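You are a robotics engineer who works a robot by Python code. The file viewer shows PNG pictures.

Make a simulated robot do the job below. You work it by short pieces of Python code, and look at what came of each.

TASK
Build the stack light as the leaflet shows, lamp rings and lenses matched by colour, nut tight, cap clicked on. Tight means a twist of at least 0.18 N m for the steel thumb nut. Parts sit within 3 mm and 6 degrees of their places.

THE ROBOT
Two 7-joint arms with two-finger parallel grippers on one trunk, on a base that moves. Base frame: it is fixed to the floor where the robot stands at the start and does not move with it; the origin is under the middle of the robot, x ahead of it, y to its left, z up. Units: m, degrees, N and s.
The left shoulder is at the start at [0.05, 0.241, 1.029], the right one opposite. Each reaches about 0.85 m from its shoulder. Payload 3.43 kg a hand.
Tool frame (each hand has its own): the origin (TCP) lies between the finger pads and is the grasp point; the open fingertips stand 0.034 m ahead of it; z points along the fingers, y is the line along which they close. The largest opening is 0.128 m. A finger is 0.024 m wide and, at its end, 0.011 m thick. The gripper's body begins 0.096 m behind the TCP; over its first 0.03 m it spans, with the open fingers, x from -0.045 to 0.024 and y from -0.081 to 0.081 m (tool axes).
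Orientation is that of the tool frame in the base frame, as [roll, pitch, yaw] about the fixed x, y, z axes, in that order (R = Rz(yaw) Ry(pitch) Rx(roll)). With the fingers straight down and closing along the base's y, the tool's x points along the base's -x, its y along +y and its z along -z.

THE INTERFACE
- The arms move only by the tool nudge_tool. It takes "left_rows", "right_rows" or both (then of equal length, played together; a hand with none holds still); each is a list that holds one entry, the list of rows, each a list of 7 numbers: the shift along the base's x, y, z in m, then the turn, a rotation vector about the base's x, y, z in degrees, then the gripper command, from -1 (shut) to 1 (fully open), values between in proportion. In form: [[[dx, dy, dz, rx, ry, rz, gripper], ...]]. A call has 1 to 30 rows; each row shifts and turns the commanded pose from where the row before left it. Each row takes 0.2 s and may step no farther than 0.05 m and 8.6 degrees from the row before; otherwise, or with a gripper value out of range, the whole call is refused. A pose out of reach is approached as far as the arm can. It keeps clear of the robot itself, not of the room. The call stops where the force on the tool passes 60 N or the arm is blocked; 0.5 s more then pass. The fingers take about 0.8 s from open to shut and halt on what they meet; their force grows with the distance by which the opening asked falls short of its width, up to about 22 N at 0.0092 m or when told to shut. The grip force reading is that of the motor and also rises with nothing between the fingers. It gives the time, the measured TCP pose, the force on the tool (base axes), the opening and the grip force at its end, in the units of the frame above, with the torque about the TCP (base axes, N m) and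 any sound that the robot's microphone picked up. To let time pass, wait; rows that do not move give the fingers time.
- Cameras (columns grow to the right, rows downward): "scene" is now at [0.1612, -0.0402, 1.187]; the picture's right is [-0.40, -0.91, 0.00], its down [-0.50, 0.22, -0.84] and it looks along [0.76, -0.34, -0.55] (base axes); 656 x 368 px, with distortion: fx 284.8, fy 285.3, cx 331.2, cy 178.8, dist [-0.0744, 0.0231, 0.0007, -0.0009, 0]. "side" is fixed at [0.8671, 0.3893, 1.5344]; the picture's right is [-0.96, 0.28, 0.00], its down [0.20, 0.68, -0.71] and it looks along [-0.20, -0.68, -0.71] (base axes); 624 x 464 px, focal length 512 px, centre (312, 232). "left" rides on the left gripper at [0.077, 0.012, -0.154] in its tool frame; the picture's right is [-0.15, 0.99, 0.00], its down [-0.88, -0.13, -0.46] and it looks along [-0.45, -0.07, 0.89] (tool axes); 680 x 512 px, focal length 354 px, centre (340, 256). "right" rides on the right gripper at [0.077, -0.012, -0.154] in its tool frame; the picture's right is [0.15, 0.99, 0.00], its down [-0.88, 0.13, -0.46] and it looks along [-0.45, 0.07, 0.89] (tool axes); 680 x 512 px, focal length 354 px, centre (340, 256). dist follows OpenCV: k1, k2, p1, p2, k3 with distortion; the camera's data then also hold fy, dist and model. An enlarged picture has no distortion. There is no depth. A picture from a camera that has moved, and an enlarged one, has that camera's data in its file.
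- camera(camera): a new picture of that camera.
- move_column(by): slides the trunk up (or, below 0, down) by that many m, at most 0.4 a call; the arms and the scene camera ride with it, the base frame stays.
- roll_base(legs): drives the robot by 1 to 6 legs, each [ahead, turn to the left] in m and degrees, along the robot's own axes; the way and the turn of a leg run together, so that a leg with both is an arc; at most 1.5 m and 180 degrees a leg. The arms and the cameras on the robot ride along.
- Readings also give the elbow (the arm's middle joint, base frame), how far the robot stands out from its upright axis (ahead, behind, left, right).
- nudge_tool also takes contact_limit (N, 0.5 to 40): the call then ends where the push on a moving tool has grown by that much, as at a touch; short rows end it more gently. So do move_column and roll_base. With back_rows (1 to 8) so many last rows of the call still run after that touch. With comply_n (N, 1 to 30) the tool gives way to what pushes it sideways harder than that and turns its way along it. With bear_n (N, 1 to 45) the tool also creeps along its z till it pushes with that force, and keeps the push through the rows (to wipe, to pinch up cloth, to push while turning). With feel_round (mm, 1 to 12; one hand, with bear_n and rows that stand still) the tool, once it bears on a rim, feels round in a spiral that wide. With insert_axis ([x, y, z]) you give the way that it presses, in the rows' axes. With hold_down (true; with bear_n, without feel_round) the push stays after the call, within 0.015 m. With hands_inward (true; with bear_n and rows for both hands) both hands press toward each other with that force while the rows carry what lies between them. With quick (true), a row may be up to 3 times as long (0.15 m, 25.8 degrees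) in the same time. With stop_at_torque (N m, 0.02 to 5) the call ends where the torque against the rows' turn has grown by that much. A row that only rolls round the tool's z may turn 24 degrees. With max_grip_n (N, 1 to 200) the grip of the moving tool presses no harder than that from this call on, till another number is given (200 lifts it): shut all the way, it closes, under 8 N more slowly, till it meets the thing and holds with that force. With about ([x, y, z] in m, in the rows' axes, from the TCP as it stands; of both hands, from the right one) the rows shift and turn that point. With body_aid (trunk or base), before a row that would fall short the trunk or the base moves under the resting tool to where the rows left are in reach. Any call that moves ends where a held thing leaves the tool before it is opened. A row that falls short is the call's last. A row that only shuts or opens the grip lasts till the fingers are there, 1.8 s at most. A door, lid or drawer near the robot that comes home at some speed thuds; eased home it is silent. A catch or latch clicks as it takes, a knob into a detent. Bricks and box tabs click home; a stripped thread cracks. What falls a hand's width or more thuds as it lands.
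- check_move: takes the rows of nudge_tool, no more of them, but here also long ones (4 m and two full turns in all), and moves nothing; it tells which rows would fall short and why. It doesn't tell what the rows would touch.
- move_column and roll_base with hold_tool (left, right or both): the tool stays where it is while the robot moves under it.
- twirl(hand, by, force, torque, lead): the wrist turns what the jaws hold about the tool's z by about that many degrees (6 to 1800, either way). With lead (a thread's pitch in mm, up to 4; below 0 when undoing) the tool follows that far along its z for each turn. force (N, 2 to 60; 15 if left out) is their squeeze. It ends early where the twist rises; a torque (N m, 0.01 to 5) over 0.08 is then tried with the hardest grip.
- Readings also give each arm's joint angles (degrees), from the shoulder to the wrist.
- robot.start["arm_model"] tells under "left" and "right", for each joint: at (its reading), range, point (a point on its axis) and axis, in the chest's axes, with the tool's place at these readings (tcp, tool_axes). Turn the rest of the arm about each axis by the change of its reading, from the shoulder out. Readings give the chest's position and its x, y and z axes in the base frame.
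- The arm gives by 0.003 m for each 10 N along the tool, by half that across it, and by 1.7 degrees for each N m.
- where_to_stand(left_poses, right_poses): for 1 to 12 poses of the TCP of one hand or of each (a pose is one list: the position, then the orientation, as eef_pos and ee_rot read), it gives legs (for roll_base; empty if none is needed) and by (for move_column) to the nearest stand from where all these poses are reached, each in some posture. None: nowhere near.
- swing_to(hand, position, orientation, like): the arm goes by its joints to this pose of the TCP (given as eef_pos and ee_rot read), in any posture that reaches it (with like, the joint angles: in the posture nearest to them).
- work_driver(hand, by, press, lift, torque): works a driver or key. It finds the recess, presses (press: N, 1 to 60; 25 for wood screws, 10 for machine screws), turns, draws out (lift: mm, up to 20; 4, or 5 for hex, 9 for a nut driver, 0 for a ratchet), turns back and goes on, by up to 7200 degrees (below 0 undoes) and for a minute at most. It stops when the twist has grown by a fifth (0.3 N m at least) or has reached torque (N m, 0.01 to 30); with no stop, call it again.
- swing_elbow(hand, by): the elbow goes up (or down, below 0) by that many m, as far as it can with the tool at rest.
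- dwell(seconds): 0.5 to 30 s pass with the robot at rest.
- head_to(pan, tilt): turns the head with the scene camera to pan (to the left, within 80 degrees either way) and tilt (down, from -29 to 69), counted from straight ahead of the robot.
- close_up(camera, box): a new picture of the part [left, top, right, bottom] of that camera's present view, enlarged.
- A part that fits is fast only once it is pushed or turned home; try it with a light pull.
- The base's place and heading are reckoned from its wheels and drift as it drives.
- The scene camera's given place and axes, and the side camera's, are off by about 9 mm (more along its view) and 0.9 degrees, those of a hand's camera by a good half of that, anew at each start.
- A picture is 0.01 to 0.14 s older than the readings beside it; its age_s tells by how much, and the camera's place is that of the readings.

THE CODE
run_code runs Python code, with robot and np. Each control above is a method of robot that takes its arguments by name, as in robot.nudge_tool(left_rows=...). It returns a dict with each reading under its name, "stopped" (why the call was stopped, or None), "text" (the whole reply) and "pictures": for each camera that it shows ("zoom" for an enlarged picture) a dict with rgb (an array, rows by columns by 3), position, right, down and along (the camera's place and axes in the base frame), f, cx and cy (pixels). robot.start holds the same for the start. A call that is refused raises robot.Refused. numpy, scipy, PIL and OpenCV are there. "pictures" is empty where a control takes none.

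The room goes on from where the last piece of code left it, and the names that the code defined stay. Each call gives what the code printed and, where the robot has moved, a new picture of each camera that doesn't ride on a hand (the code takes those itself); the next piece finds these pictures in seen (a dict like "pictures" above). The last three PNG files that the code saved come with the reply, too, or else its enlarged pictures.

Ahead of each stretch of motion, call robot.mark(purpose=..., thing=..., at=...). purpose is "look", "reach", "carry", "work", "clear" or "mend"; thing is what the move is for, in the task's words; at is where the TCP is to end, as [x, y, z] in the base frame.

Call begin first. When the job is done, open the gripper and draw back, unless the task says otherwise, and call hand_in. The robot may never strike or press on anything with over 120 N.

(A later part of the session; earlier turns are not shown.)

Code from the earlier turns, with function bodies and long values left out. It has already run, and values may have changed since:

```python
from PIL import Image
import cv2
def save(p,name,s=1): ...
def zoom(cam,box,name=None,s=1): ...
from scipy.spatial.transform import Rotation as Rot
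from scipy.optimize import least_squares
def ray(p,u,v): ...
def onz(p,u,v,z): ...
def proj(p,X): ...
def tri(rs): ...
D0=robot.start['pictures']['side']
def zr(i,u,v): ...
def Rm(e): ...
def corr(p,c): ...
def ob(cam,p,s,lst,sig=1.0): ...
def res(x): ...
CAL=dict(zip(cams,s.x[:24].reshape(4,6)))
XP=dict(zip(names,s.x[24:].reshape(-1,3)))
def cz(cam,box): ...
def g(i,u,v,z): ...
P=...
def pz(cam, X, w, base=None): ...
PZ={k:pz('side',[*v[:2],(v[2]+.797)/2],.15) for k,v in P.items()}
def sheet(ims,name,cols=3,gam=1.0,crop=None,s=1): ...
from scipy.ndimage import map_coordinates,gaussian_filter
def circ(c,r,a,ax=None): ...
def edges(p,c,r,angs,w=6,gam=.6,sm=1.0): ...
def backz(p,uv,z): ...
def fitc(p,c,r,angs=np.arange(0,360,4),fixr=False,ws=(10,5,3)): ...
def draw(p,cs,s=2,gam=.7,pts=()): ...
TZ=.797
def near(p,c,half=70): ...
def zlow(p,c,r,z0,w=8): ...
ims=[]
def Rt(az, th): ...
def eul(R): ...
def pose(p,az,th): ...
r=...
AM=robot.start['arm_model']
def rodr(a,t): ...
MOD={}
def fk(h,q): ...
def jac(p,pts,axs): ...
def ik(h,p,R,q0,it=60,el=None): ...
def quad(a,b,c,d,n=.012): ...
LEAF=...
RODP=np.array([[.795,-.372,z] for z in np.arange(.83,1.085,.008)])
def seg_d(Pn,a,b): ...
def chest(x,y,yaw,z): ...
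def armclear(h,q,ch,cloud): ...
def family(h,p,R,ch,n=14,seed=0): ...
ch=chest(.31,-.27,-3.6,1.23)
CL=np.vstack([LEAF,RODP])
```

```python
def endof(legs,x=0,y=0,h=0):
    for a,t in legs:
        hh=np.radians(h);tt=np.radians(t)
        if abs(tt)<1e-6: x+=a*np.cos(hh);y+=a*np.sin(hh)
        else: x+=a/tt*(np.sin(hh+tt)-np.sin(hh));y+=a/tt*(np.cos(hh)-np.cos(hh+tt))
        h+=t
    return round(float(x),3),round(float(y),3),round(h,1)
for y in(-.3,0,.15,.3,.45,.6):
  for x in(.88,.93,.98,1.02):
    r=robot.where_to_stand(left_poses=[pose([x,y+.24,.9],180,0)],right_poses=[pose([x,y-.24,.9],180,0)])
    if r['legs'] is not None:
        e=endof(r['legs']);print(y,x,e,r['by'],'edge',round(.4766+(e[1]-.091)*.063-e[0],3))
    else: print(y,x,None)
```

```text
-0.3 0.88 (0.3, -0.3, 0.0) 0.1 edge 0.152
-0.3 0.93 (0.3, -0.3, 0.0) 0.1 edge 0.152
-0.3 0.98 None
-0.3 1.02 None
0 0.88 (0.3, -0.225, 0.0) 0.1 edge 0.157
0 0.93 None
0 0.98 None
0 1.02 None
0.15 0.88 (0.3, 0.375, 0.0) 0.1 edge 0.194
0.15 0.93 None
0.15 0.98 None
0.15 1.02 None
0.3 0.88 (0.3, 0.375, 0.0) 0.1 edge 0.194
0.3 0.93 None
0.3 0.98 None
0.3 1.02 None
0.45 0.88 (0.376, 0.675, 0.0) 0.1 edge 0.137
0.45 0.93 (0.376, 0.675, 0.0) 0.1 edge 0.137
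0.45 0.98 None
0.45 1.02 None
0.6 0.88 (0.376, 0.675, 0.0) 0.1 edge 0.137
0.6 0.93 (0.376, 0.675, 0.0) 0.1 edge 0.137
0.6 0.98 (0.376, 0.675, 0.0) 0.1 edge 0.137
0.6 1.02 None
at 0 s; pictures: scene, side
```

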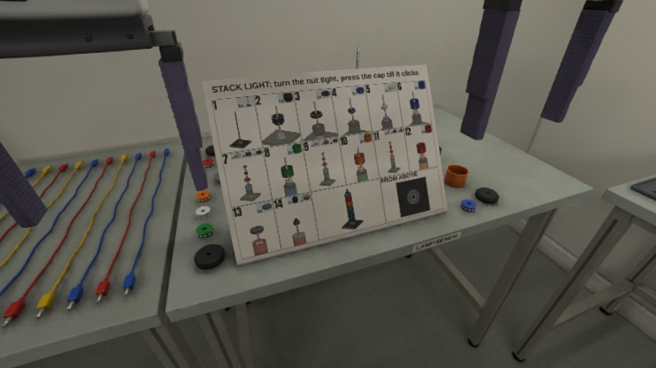

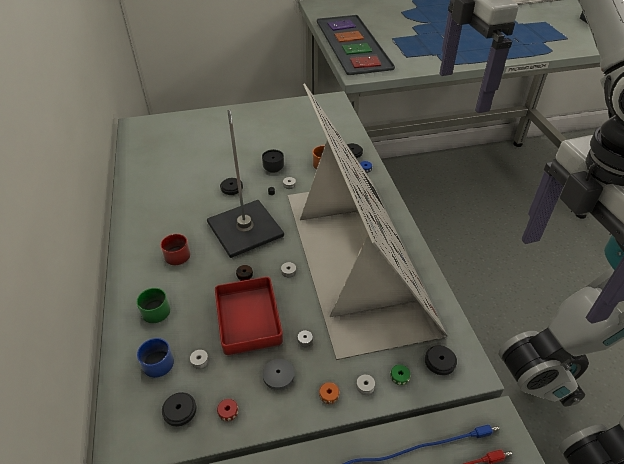

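```python
TZ=.799
DIM={'housing':(.025,.036),'d':(.025,.015),'r':(.0155,.012),'s':(.014,.011),'L':(.025,.036),'lid':(.025,.015),'nut':(.0125,.014),'cap':(.008,.019),'burnt':(.0155,.012)}
def dim(k): return DIM.get(k) or DIM[k[0]]
P['lid']=np.array([.808,-.029,.814])
def cylcloud(c,r,z0,z1):
    return np.vstack([circ([c[0],c[1],z],r,np.arange(0,360,15)) for z in np.linspace(z0,z1,int((z1-z0)/.008)+2)])
TRAY=np.vstack([quad([*a,.8],[*b,.8],[*b,.83],[*a,.83]) for a,b in zip([(.878,-.216),(.778,-.208),(.787,-.083),(.885,-.088)],[(.778,-.208),(.787,-.083),(.885,-.088),(.878,-.216)])])
PLATE=quad([.867,-.418,.809],[.751,-.449,.809],[.723,-.332,.809],[.837,-.303,.809])
WALL=quad([1.05,-.88,.8],[1.11,.1,.8],[1.11,.1,1.5],[1.05,-.88,1.5],.03)
gone=set();STACK=[.83]
def cloud(excl=(),rod=True,gone_=None):
    gn=gone if gone_ is None else gone_
    c=[LEAF,TRAY,PLATE,WALL]+([RODP,cylcloud(RODP[0],.025,.83,STACK[0])] if rod else [])
    c+=[cylcloud(P[k],dim(k)[0],TZ,TZ+dim(k)[1]) for k in P if k not in excl and k not in gn]
    return np.vstack(c)
def boxes(h,o):
    cy=.012 if h=='left' else -.012;a=o/2
    return [((-.012,a,-.01),(.012,a+.011,.034)),((-.012,-a-.011,-.01),(.012,-a,.034)),((-.014,a,-.096),(.014,a+.017,-.01)),((-.014,-a-.017,-.096),(.014,-a,-.01)),
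      ((-.026,-.081,-.17),(.03,.081,-.096)),((-.046,-.025,-.15),(0,.025,-.096)),((.03,cy-.03,-.195),(.105,cy+.03,-.135))]
def handclear(h,p,R,o,cl):
    L=(cl-p)@R;L=L[np.linalg.norm(L,axis=1)<.35]
    if len(L)==0: return .2
    return min(np.linalg.norm(np.maximum(0,np.maximum(np.array(a)-L,L-np.array(b))),axis=1).min() for a,b in boxes(h,o))
def grasp_pt(th,hc,dx=0.002):
    # point on the part's axis at table level, in tool coords; lowest finger corner hc above the table
    R=Rt(0,th);corner=np.array([.012*np.sign(th) if th else 0,0,.034])
    return corner+R.T@np.array([-dx*np.sign(th) if th else 0,0,-hc])
def best_arm(h,p,R,ch,cl,n=10):
    b=None
    for q in family(h,p,R,ch,n):
        qd=np.degrees(q)
        if qd[2]>60 or qd[5]<0 or qd[0]<0: continue
        c,W=armclear(h,q,ch,cl)
        if b is None or c>b[0]: b=(round(c,3),np.round(qd).astype(int).tolist(),np.round(W[3],2).tolist())
    return b
ch=chest(.305,-.28,-3,1.23)
for h,ks,azs in[('right',['housing','dD','dC','rB','sD','LO','LR'],(-60,-80,-100,-120,-140)),('left',['LB','LG','LR','dA','dB','rG','sA','rO','rR','sB','sC','lid'],(50,70,90,110,130,150))]:
  for k in ks:
    cl=cloud([k],gone_={'housing'})
    for az in azs:
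        R=Rt(az,35);p=np.array([*P[k][:2],TZ])-R@grasp_pt(35,.002 if dim(k)[1]<.02 else .012)
        hc=handclear(h,p,R,2*dim(k)[0]+.014,cl)
        b=best_arm(h,p,R,ch,cl,8) if hc>.003 else None
        if b and b[0]>-.02: print(h,k,az,'hand',round(hc,3),b)
```

```text
right housing -60 hand 0.04 (np.float64(0.155), [73, 55, -100, 81, -60, 72, 71], [0.51, -0.78, 1.17])
right housing -80 hand 0.042 (np.float64(0.164), [40, 61, -57, 91, -77, 73, 93], [0.44, -0.79, 1.11])
right housing -100 hand 0.031 (np.float64(0.147), [65, 72, -95, 102, -67, 45, 108], [0.43, -0.82, 1.18])
right housing -120 hand 0.02 (np.float64(0.128), [58, 77, -92, 113, -87, 32, 141], [0.4, -0.83, 1.18])
right dD -60 hand 0.044 (np.float64(0.143), [69, 31, -89, 45, -63, 84, 65], [0.59, -0.68, 1.13])
right dD -80 hand 0.041 (np.float64(0.179), [59, 42, -74, 64, -72, 74, 88], [0.54, -0.73, 1.11])
right dD -100 hand 0.038 (np.float64(0.167), [64, 52, -88, 80, -67, 52, 109], [0.52, -0.76, 1.14])
right dD -120 hand 0.03 (np.float64(0.152), [65, 58, -94, 93, -83, 36, 141], [0.49, -0.78, 1.15])
right dC -60 hand 0.008 (np.float64(0.115), [8, 81, -45, 119, -79, 65, 79], [0.35, -0.83, 1.17])
right dC -80 hand 0.015 (np.float64(0.13), [65, 92, -111, 124, -73, 44, 87], [0.33, -0.83, 1.22])
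right dC -100 hand 0.013 (np.float64(0.143), [40, 98, -95, 129, -74, 26, 99], [0.31, -0.83, 1.25])
right dC -120 hand 0.019 (np.float64(0.154), [64, 104, -125, 135, -105, 15, 136], [0.27, -0.82, 1.25])
right rB -60 hand 0.021 (np.float64(0.092), [64, 77, -107, 126, -82, 52, 93], [0.41, -0.82, 1.18])
right rB -80 hand 0.024 (np.float64(0.103), [47, 85, -96, 131, -89, 39, 108], [0.36, -0.83, 1.2])
right rB -100 hand 0.022 (np.float64(0.109), [40, 91, -98, 137, -110, 24, 136], [0.33, -0.83, 1.22])
right sD -60 hand 0.01 (np.float64(0.125), [48, 51, -67, 90, -80, 79, 86], [0.49, -0.76, 1.09])
right sD -80 hand 0.009 (np.float64(0.121), [65, 61, -95, 100, -70, 53, 100], [0.48, -0.79, 1.16])
right sD -100 hand 0.007 (np.float64(0.104), [59, 68, -93, 110, -82, 40, 125], [0.44, -0.81, 1.16])
right sD -120 hand 0.015 (np.float64(0.09), [64, 72, -103, 120, -111, 28, 168], [0.43, -0.82, 1.17])
right LO -60 hand 0.015 (np.float64(0.136), [67, 71, -99, 109, -69, 63, 81], [0.43, -0.82, 1.18])
right LO -80 hand 0.015 (np.float64(0.146), [65, 80, -102, 116, -71, 49, 95], [0.39, -0.83, 1.19])
right LO -100 hand 0.019 (np.float64(0.135), [65, 87, -107, 124, -79, 34, 115], [0.36, -0.83, 1.21])
right LO -120 hand 0.028 (np.float64(0.125), [64, 91, -112, 132, -110, 22, 156], [0.33, -0.83, 1.22])
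right LR -100 hand 0.046 (np.float64(0.068), [72, 7, -93, 29, -58, 58, 104], [0.64, -0.56, 1.13])
right LR -120 hand 0.024 (np.float64(0.061), [69, 19, -89, 56, -84, 44, 145], [0.62, -0.62, 1.12])
left LB 110 hand 0.019 (np.float64(0.034), [71, 20, -86, 21, -57, 62, 99], [0.65, 0.03, 1.13])
left LB 130 hand 0.03 (np.float64(0.069), [73, 34, -97, 53, -68, 39, 139], [0.63, 0.1, 1.15])
left LG 110 hand 0.043 (np.float64(0.015), [72, 14, -91, 30, -60, 53, 113], [0.66, -0.0, 1.13])
left LG 130 hand 0.032 (np.float64(0.058), [86, 18, -128, 55, -44, 24, 145], [0.67, 0.03, 1.2])
left LR 110 hand 0.044 (np.float64(0.044), [81, 7, -119, 47, -47, 34, 132], [0.67, -0.04, 1.17])
left dA 50 hand 0.022 (np.float64(0.081), [16, 81, -49, 109, -74, 72, 68], [0.41, 0.26, 1.17])
left dA 70 hand 0.014 (np.float64(0.101), [67, 91, -108, 113, -65, 53, 74], [0.39, 0.27, 1.22])
left dA 90 hand 0.014 (np.float64(0.114), [43, 98, -92, 119, -60, 37, 82], [0.37, 0.27, 1.25])
left dA 110 hand 0.012 (np.float64(0.122), [36, 103, -94, 126, -57, 18, 91], [0.35, 0.27, 1.27])
left dA 130 hand 0.003 (np.float64(0.123), [68, 109, -127, 133, -111, 11, 152], [0.3, 0.26, 1.25])
left dA 150 hand 0.003 (np.float64(0.119), [38, 102, -111, 139, 147, 25, -90], [0.35, 0.27, 1.26])
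left dB 110 hand 0.019 (np.float64(0.083), [76, 29, -120, 23, -21, 61, 85], [0.64, 0.08, 1.15])
left dB 130 hand 0.028 (np.float64(0.115), [69, 44, -93, 55, -62, 41, 126], [0.6, 0.15, 1.15])
left rG 50 hand 0.013 (np.float64(0.103), [67, 73, -99, 94, -64, 72, 63], [0.48, 0.24, 1.18])
left rG 70 hand 0.009 (np.float64(0.11), [66, 81, -101, 100, -60, 60, 74], [0.44, 0.26, 1.2])
left rG 90 hand 0.01 (np.float64(0.111), [66, 89, -106, 108, -59, 45, 86], [0.41, 0.27, 1.21])
left rG 110 hand 0.008 (np.float64(0.106), [67, 95, -112, 117, -65, 29, 105], [0.37, 0.27, 1.23])
left rG 130 hand 0.01 (np.float64(0.095), [66, 99, -116, 125, -100, 15, 151], [0.35, 0.27, 1.23])
left sA 50 hand 0.008 (np.float64(0.124), [46, 62, -66, 81, -74, 87, 64], [0.5, 0.22, 1.13])
left sA 70 hand 0.008 (np.float64(0.13), [65, 72, -96, 88, -58, 65, 73], [0.48, 0.24, 1.18])
left sA 90 hand 0.01 (np.float64(0.122), [64, 80, -99, 98, -57, 50, 87], [0.45, 0.26, 1.2])
left sA 110 hand 0.008 (np.float64(0.107), [49, 87, -88, 108, -64, 34, 108], [0.41, 0.26, 1.21])
left sA 130 hand 0.01 (np.float64(0.086), [43, 91, -87, 118, -92, 19, 149], [0.39, 0.27, 1.22])
left rO 50 hand 0.01 (np.float64(0.142), [75, 53, -106, 63, -54, 80, 53], [0.58, 0.18, 1.17])
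left rO 70 hand 0.009 (np.float64(0.152), [45, 60, -61, 74, -72, 80, 75], [0.51, 0.21, 1.12])
left rO 90 hand 0.011 (np.float64(0.143), [64, 71, -93, 86, -56, 56, 87], [0.49, 0.24, 1.18])
left rO 110 hand 0.011 (np.float64(0.123), [63, 79, -97, 98, -61, 39, 108], [0.45, 0.25, 1.19])
left rO 130 hand 0.016 (np.float64(0.095), [65, 83, -103, 109, -85, 24, 146], [0.43, 0.26, 1.2])
left rR 90 hand 0.012 (np.float64(0.114), [70, 38, -94, 32, -48, 74, 74], [0.62, 0.12, 1.14])
left rR 110 hand 0.011 (np.float64(0.145), [65, 52, -87, 59, -58, 54, 102], [0.57, 0.18, 1.14])
left rR 130 hand 0.019 (np.float64(0.131), [68, 59, -95, 76, -69, 36, 134], [0.54, 0.2, 1.16])
left sB 90 hand 0.008 (np.float64(0.064), [76, 25, -115, 30, -29, 66, 78], [0.65, 0.06, 1.15])
left sB 110 hand 0.004 (np.float64(0.086), [68, 41, -90, 58, -63, 49, 114], [0.61, 0.13, 1.14])
left sB 130 hand 0.003 (np.float64(0.073), [74, 46, -102, 75, -78, 31, 152], [0.6, 0.16, 1.16])
left sB 150 hand 0.006 (np.float64(0.011), [27, 27, -24, 86, -141, 66, 172], [0.52, 0.08, 0.99])
left sC 50 hand 0.02 (np.float64(0.029), [82, 26, -116, 73, -48, 59, 80], [0.65, 0.07, 1.18])
left sC 70 hand 0.013 (np.float64(0.0), [70, 38, -98, 87, -70, 53, 108], [0.62, 0.12, 1.14])
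left lid 50 hand 0.016 (np.float64(0.096), [77, 34, -113, 41, -44, 83, 49], [0.63, 0.1, 1.16])
left lid 70 hand 0.026 (np.float64(0.124), [71, 47, -98, 59, -53, 72, 71], [0.59, 0.16, 1.16])
left lid 90 hand 0.023 (np.float64(0.125), [64, 58, -88, 74, -60, 59, 93], [0.55, 0.2, 1.15])
left lid 110 hand 0.017 (np.float64(0.113), [63, 65, -91, 89, -67, 42, 118], [0.51, 0.22, 1.16])
left lid 130 hand 0.014 (np.float64(0.074), [66, 69, -98, 101, -93, 28, 159], [0.5, 0.23, 1.17])
left lid 150 hand 0.01 (np.float64(0.027), [1, 38, -9, 110, -136, 67, 172], [0.4, 0.15, 0.99])
at 0 s; pictures: none, as the robot has not moved
```

```python
legs=[[0,-83],[0.445,80]];print(endof(legs))
robot.mark(purpose='reach',thing='stack light parts on the bench',at=[0.65,-0.65,1.287])
r=robot.move_column(by=0.2);print(r['text'])
```

```text
(0.3, -0.279, -3)
t: 3.0
left_eef_pos: [0.4364, 0.0606, 1.2509]
left_ee_rot: [180.0, 0.0, -179.8]
left_force: [0.7, -0.5, -0.2]
left_moment: [-0.02, 0.0, -0.03]
left_opening: 0.1281
left_gripper_force: 0.1
left_joint angles: [114.7, 16.3, -76.4, 78.4, -69.0, 113.7, -110.5]
left_elbow: [0.3235, 0.313, 1.3564]
right_eef_pos: [0.3666, -0.3515, 1.2855]
right_ee_rot: [180.0, 0.0, -180.0]
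right_force: [0.2, 0.3, -0.1]
right_moment: [-0.02, 0.0, 0.01]
right_opening: 0.1279
right_gripper_force: 0.2
right_joint angles: [-10.2, 130.7, 36.2, 94.2, -46.9, 104.6, -153.0]
right_elbow: [0.102, -0.4691, 1.4316]
trunk travel left (down, up): [-0.4, 0.001]
robot x, y, heading: [0.0016, -0.0015, 0.1]
stands out: [0.481, 0.28, 0.377, 0.542]
chest position: [0.0005, 0.0007, 1.2287]
chest axes: [[1.0, 0.0, -0.0001], [0.0, 1.0, 0.0], [0.0001, 0.0, 1.0]]
head pan, tilt: [-23.8, 33.3]
at 3 s; pictures: scene, side
```

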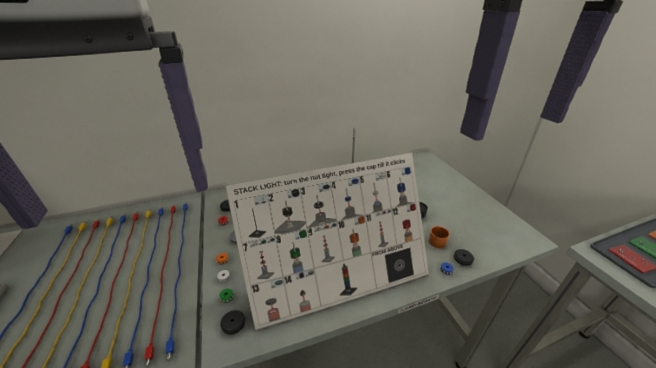

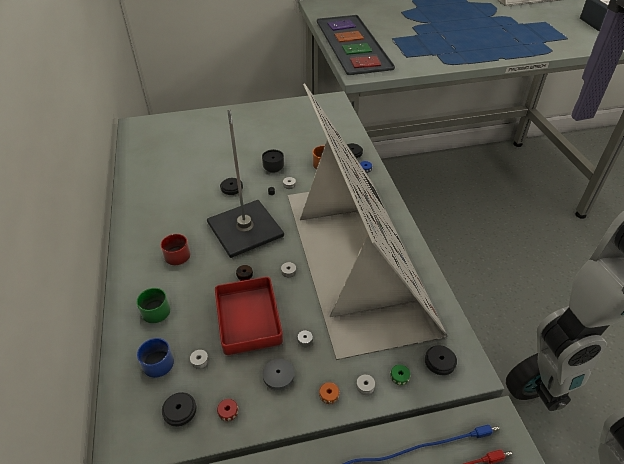

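```python
robot.mark(purpose='reach',thing='stack light parts on the bench',at=[0.65,-0.65,1.286])
r=robot.roll_base(legs=legs);print(r['text'])
```

```text
t: 10.7
left_eef_pos: [0.7503, -0.2041, 1.252]
left_ee_rot: [-180.0, 0.0, -179.1]
left_force: [-0.8, 0.3, 0.0]
left_moment: [-0.01, 0.01, -0.01]
left_opening: 0.1281
left_gripper_force: 0.0
left_joint angles: [114.8, 16.2, -76.4, 78.1, -69.1, 113.8, -110.6]
left_elbow: [0.6323, 0.0411, 1.3606]
right_eef_pos: [0.6836, -0.6179, 1.2868]
right_ee_rot: [180.0, 0.0, -179.4]
right_force: [0.0, -0.4, -0.6]
right_moment: [-0.02, 0.05, 0.01]
right_opening: 0.1279
right_gripper_force: 0.1
right_joint angles: [-10.2, 130.7, 36.2, 94.1, -46.8, 104.6, -153.0]
right_elbow: [0.4214, -0.738, 1.4341]
trunk travel left (down, up): [-0.4, 0.001]
robot x, y, heading: [0.3145, -0.2722, 0.9]
stands out: [0.482, 0.28, 0.377, 0.542]
chest position: [0.3143, -0.271, 1.2284]
chest axes: [[0.9999, 0.0134, -0.0002], [-0.0134, 0.9999, 0.0], [0.0002, 0.0, 1.0]]
head pan, tilt: [-23.8, 33.3]
cut short: leg 2
at 11 s; pictures: scene, side
```

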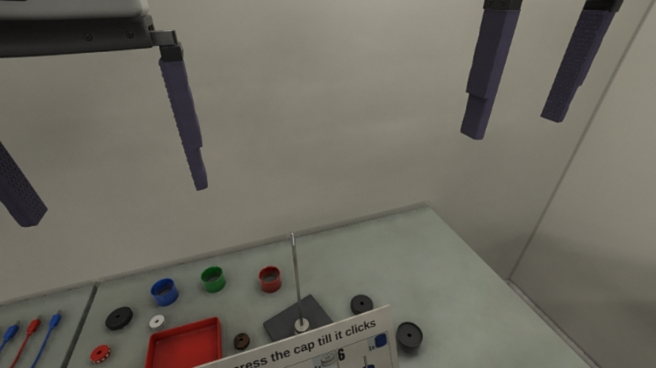

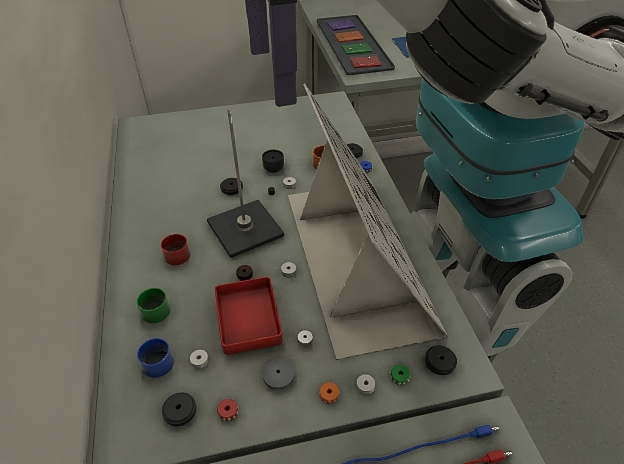

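```python
print(r['stopped'],{k:v for k,v in r.items() if k not in('text','pictures') and not k.startswith(('left','right'))})
for k,rr in[('sC',.014),('rO',.015),('sA',.014)]:
    p=pz('side',[*P[k][:2],.805],.15);print(k,fitc(p,P[k],rr)[0]-fitc(PZ[k],P[k],rr)[0])
robot.mark(purpose='look',thing='stack light rod and parts',at=r['right_eef_pos'])
r=robot.head_to(pan=-8,tilt=54);print(r['text'])
```

```text
None {'stopped': None, 't': 10.7, 'trunk travel left (down, up)': [-0.4, 0.001], 'robot x, y, heading': [0.3145, -0.2722, 0.9], 'stands out': [0.482, 0.28, 0.377, 0.542], 'chest position': [0.3143, -0.271, 1.2284], 'chest axes': [[0.9999, 0.0134, -0.0002], [-0.0134, 0.9999, 0.0], [0.0002, 0.0, 1.0]], 'head pan, tilt': [-23.8, 33.3], 'cut short': 'leg 2'}
sC [0.0001 0.0001 0.    ]
rO [-0. -0.  0.]
sA [-0.0001 -0.0001  0.    ]
t: 12.0
left_eef_pos: [0.7502, -0.2041, 1.252]
left_ee_rot: [-180.0, 0.0, -179.1]
left_force: [-0.6, 0.5, 0.0]
left_moment: [-0.01, 0.02, 0.0]
left_opening: 0.1281
left_gripper_force: 0.0
left_joint angles: [114.8, 16.2, -76.3, 78.1, -69.1, 113.8, -110.6]
left_elbow: [0.6323, 0.0411, 1.3606]
right_eef_pos: [0.6837, -0.6179, 1.2868]
right_ee_rot: [180.0, 0.0, -179.4]
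right_force: [-0.1, 0.1, -0.4]
right_moment: [0.02, 0.0, -0.02]
right_opening: 0.1279
right_gripper_force: 0.0
right_joint angles: [-10.2, 130.8, 36.2, 94.1, -46.8, 104.6, -153.0]
right_elbow: [0.4221, -0.7412, 1.4356]
trunk travel left (down, up): [-0.4, 0.001]
robot x, y, heading: [0.3146, -0.2722, 0.9]
stands out: [0.482, 0.28, 0.377, 0.542]
chest position: [0.3143, -0.271, 1.2284]
chest axes: [[0.9999, 0.0136, 0.0], [-0.0136, 0.9999, 0.0], [0.0, 0.0, 1.0]]
head pan, tilt: [-8.0, 53.9]
at 12 s; pictures: scene, side, 086_zoom.png, 087_zoom.png, 088_zoom.png
```

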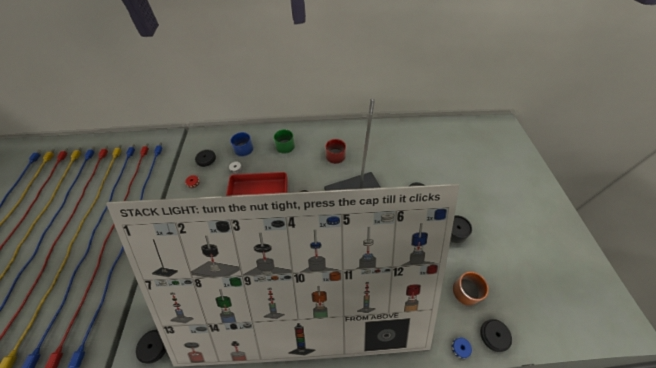

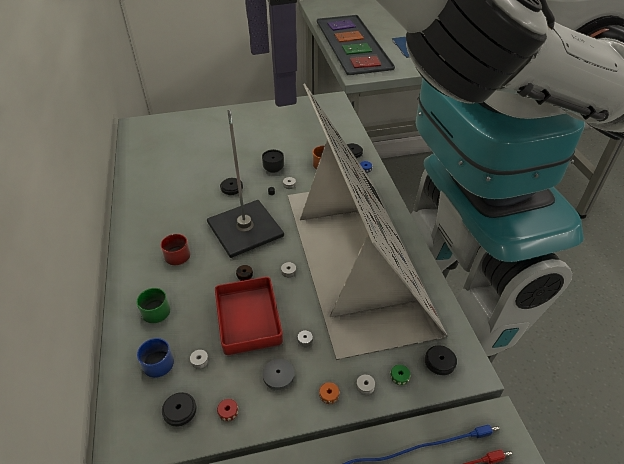

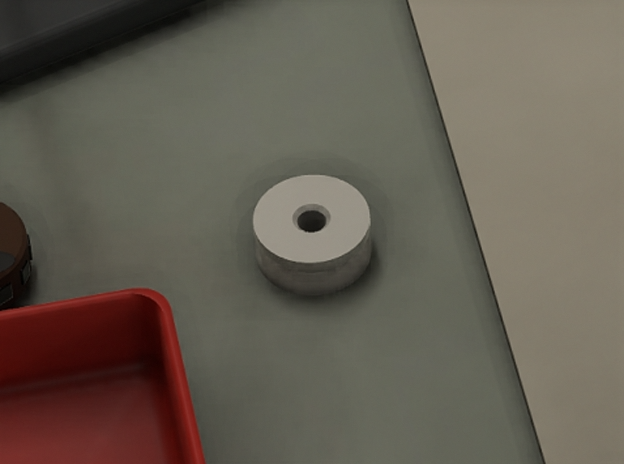

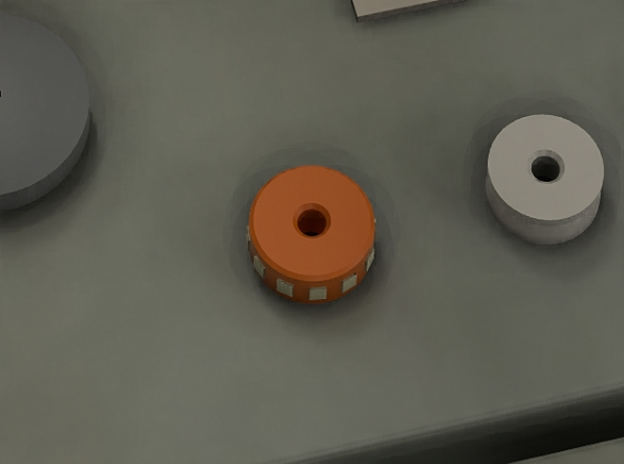

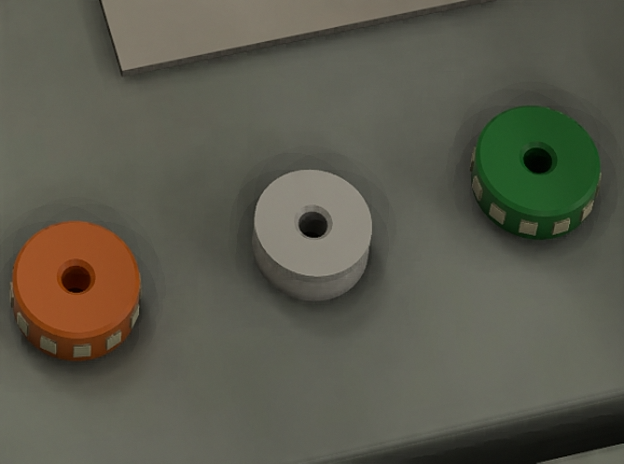

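```python
L1=robot.camera(camera='left')['pictures']['left'];R1=robot.camera(camera='right')['pictures']['right'];S1=robot.camera(camera='scene')['pictures']['scene']
def ov(p,cam,s=1.5):
    q=corr(p,CAL[cam]);return draw(q,[],s if s==int(s) else 2,.8,pts=[v for v in P.values()]+[XP['rod']])
Image.fromarray(ov(L1,'left')).save('l0.png');Image.fromarray(ov(R1,'right')).save('l1.png');Image.fromarray(ov(S1,'scene')).save('l2.png')
print(seen['side']['position'],seen['side']['along'],D0['position'],D0['along'])
```

```text
[0.8671 0.3893 1.5344] [-0.2007 -0.6768 -0.7083] [0.8671 0.3893 1.5344] [-0.2007 -0.6768 -0.7083]
at 12 s; pictures: l0.png, l1.png, l2.png
```

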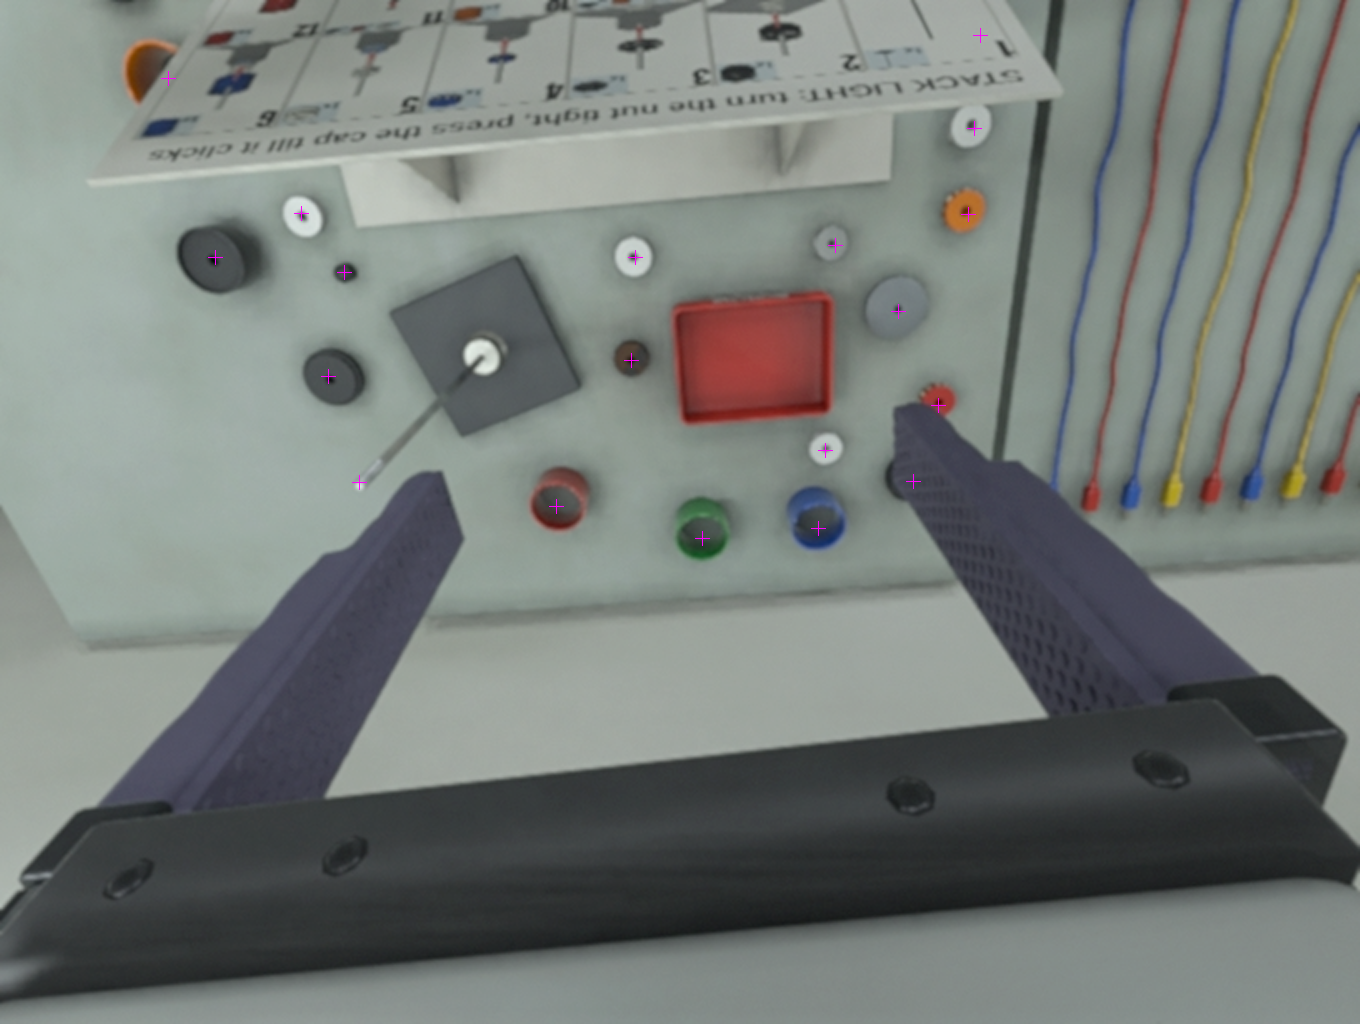

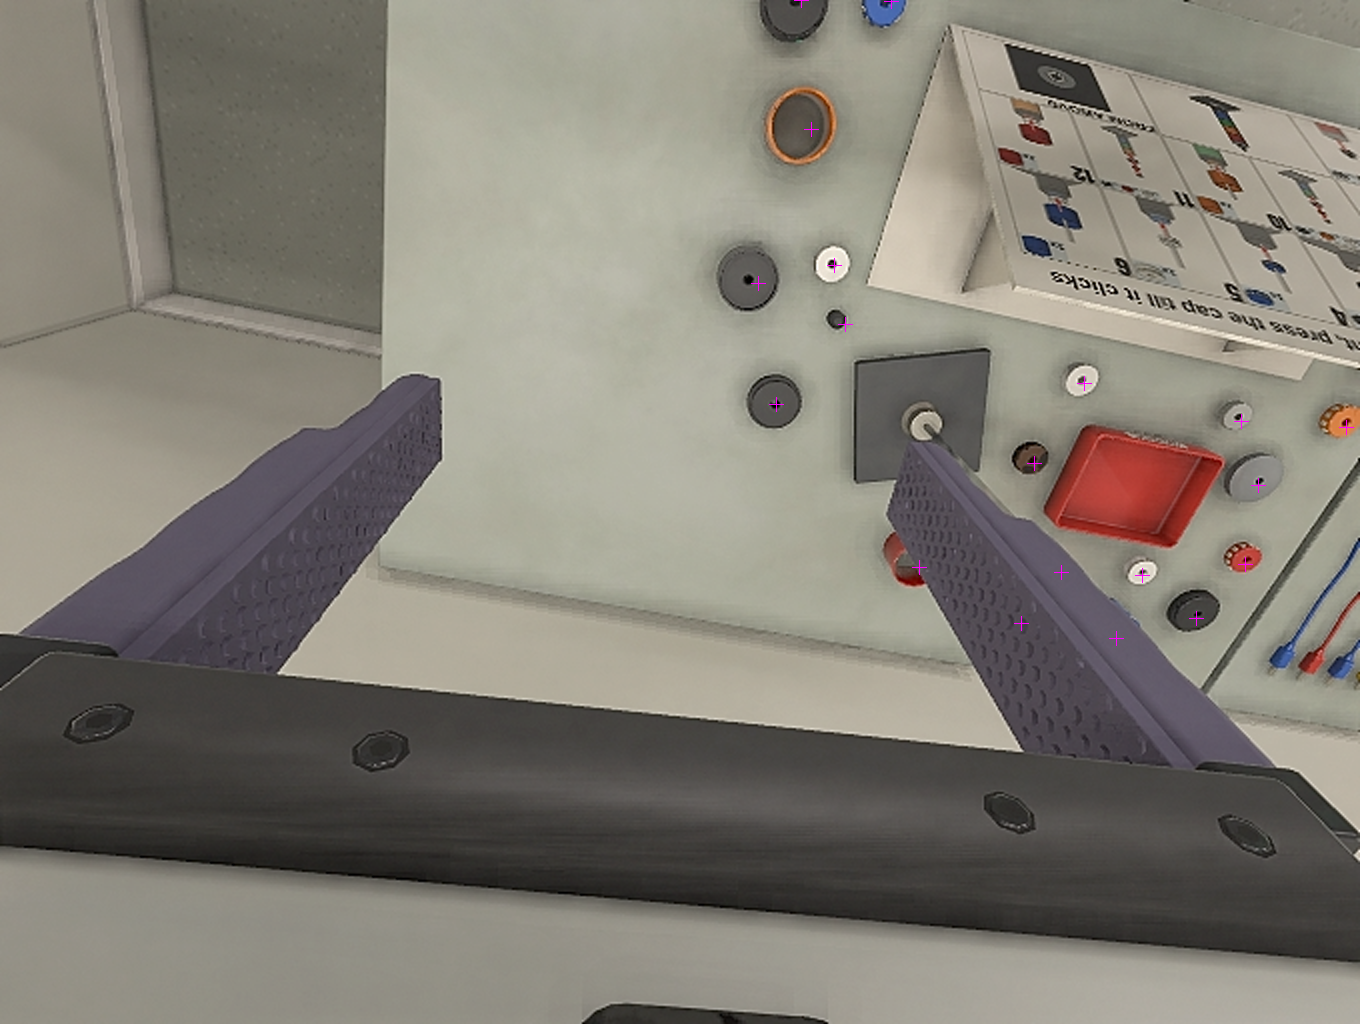

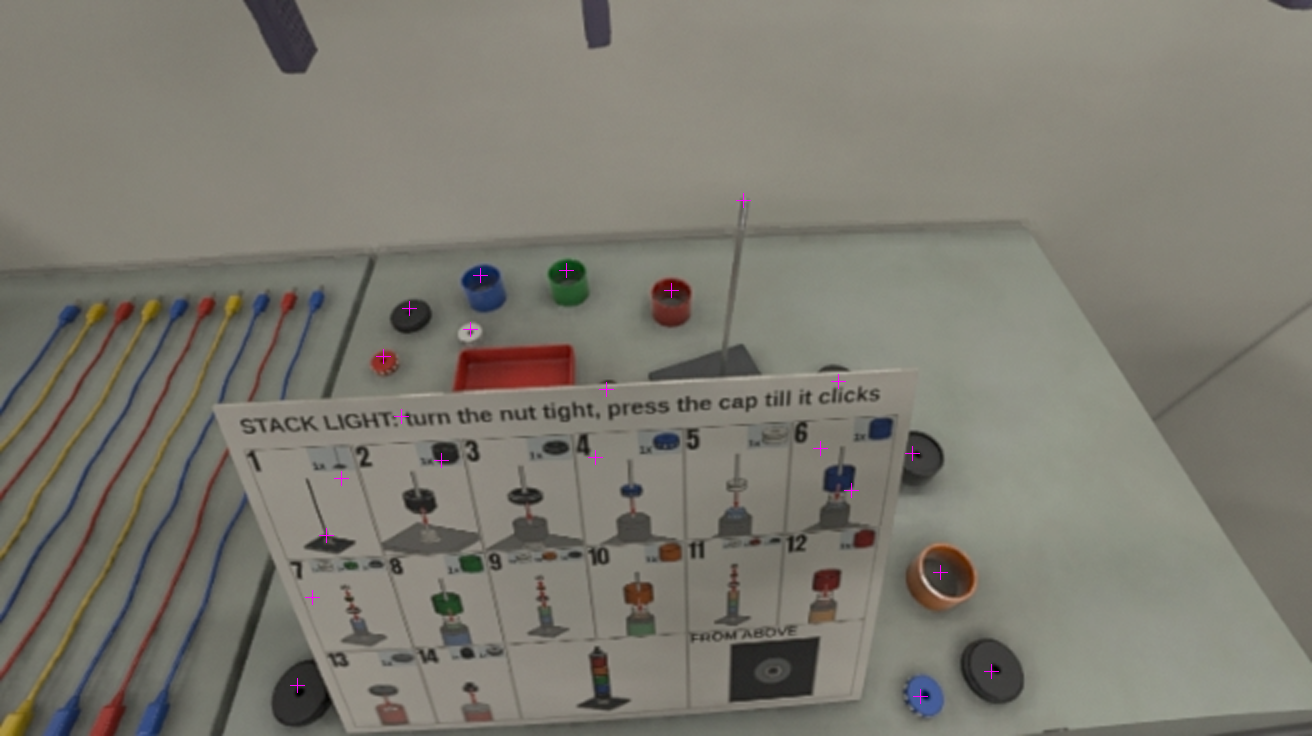

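```python
def rawzoom(cam,base,X,w):
    b=corr(base,CAL[cam]);u,v=proj(b,X); d=(np.array(X)-b['position'])@b['along']; h=w/2*b['f']/d
    H,W=b['rgb'].shape[:2]; h=max(h,W/12); hv=h*H/W
    if not(8<u<W-8 and 8<v<H-8) or d<0: return None
    u=np.clip(u,h,W-h);v=np.clip(v,hv,H-hv)
    return robot.close_up(camera=cam,box=[float(u-h),float(v-hv),float(u+h),float(v+hv)])['pictures']['zoom']
V=[]
for cam,base,ks in[('left',L1,['housing','sD','cap','dD','sC','nut','lid','sA','rO','rR','sB','LR','LG','LB','rod']),
                   ('right',R1,['housing','sD','cap','dD','sC','nut','lid','rO','rR','sB','dB','LO']),
                   ('scene',S1,['rod','dB','rR','sB','LB','LG','LR','LO','dC','rB','dA']),
                   ('side',D0,['housing','sD','cap','dD','sC','nut','lid','sA','rO','rR','sB','LR','LG','LB','rod','dB','dC','rB','dA','rG'])]:
    for k in ks:
        X=XP['rod'] if k=='rod' else P[k]
        V.append((cam,k,rawzoom(cam,base,X,.06)))
def crop(p,X,n=110,s=1):
    u,v=proj(p,X);a=np.pad(p['rgb'],((n,n),(n,n),(0,0)));u=int(u);v=int(v)
    return a[v:v+2*n,u:u+2*n]
sheet([crop(corr(p,CAL[c]),XP['rod'] if k=='rod' else P[k]) for c,k,p in V[:27]],'l0.png',7,.7)
sheet([crop(corr(p,CAL[c]),XP['rod'] if k=='rod' else P[k]) for c,k,p in V[27:]],'l1.png',8,.7)
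p=robot.close_up(camera='left',box=[330,130,430,190])['pictures']['zoom'];Image.fromarray(p['rgb'][::-1,::-1]).save('l2.png')
```

```text
Traceback (most recent call last):
  File "code23", line 18, in <module>
    sheet([crop(corr(p,CAL[c]),XP['rod'] if k=='rod' else P[k]) for c,k,p in V[:27]],'l0.png',7,.7)
                ~~~~^^^^^^^^^^
  File "code11", line 6, in corr
    q={k:v for k,v in p.items()}
                      ^^^^^^^
AttributeError: 'NoneType' object has no attribute 'items'
at 12 s; pictures: 148_zoom.png, 149_zoom.png, 150_zoom.png
```

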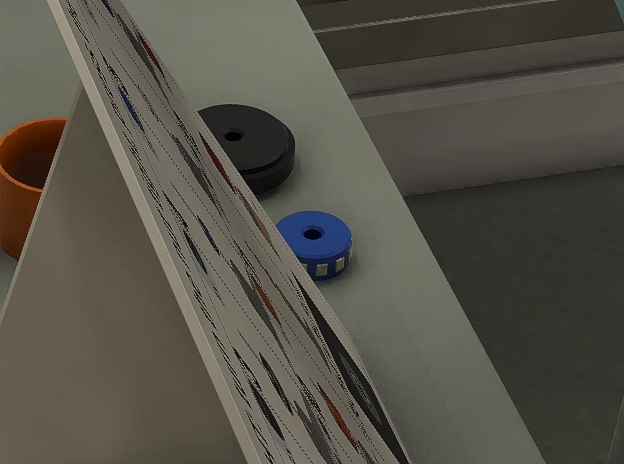

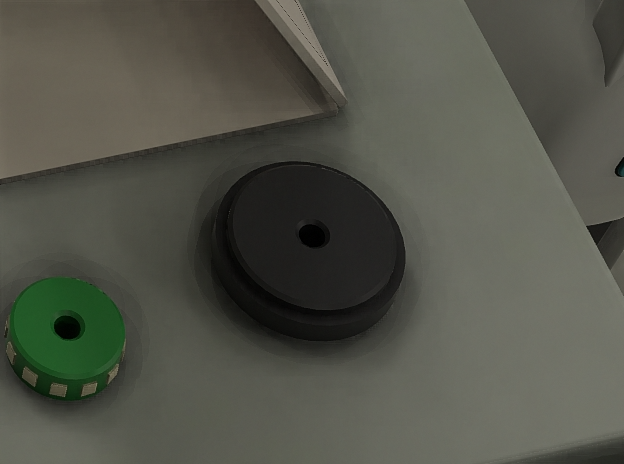

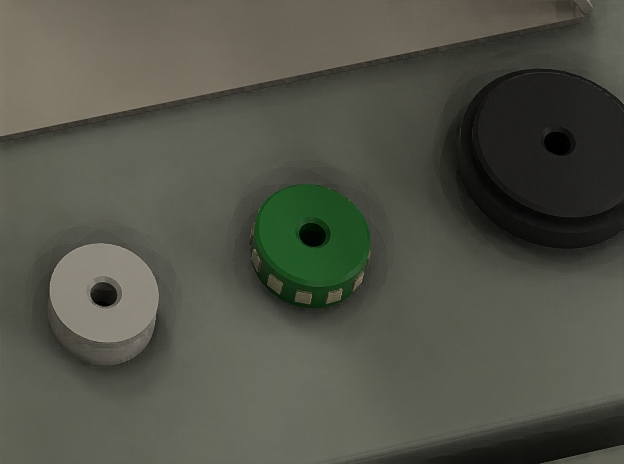

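```python
print([(c,k) for c,k,p in V if p is None]);V=[v for v in V if v[2] is not None]
sheet([crop(corr(p,CAL[c]),XP['rod'] if k=='rod' else P[k]) for c,k,p in V[:26]],'l0.png',7,.7)
sheet([crop(corr(p,CAL[c]),XP['rod'] if k=='rod' else P[k]) for c,k,p in V[26:]],'l1.png',7,.7)
p=robot.close_up(camera='left',box=[330,130,430,190])['pictures']['zoom'];Image.fromarray(p['rgb'][::-1,::-1]).save('l2.png')
```

```text
[('right', 'rO')]
at 12 s; pictures: l0.png, l1.png, l2.png
```

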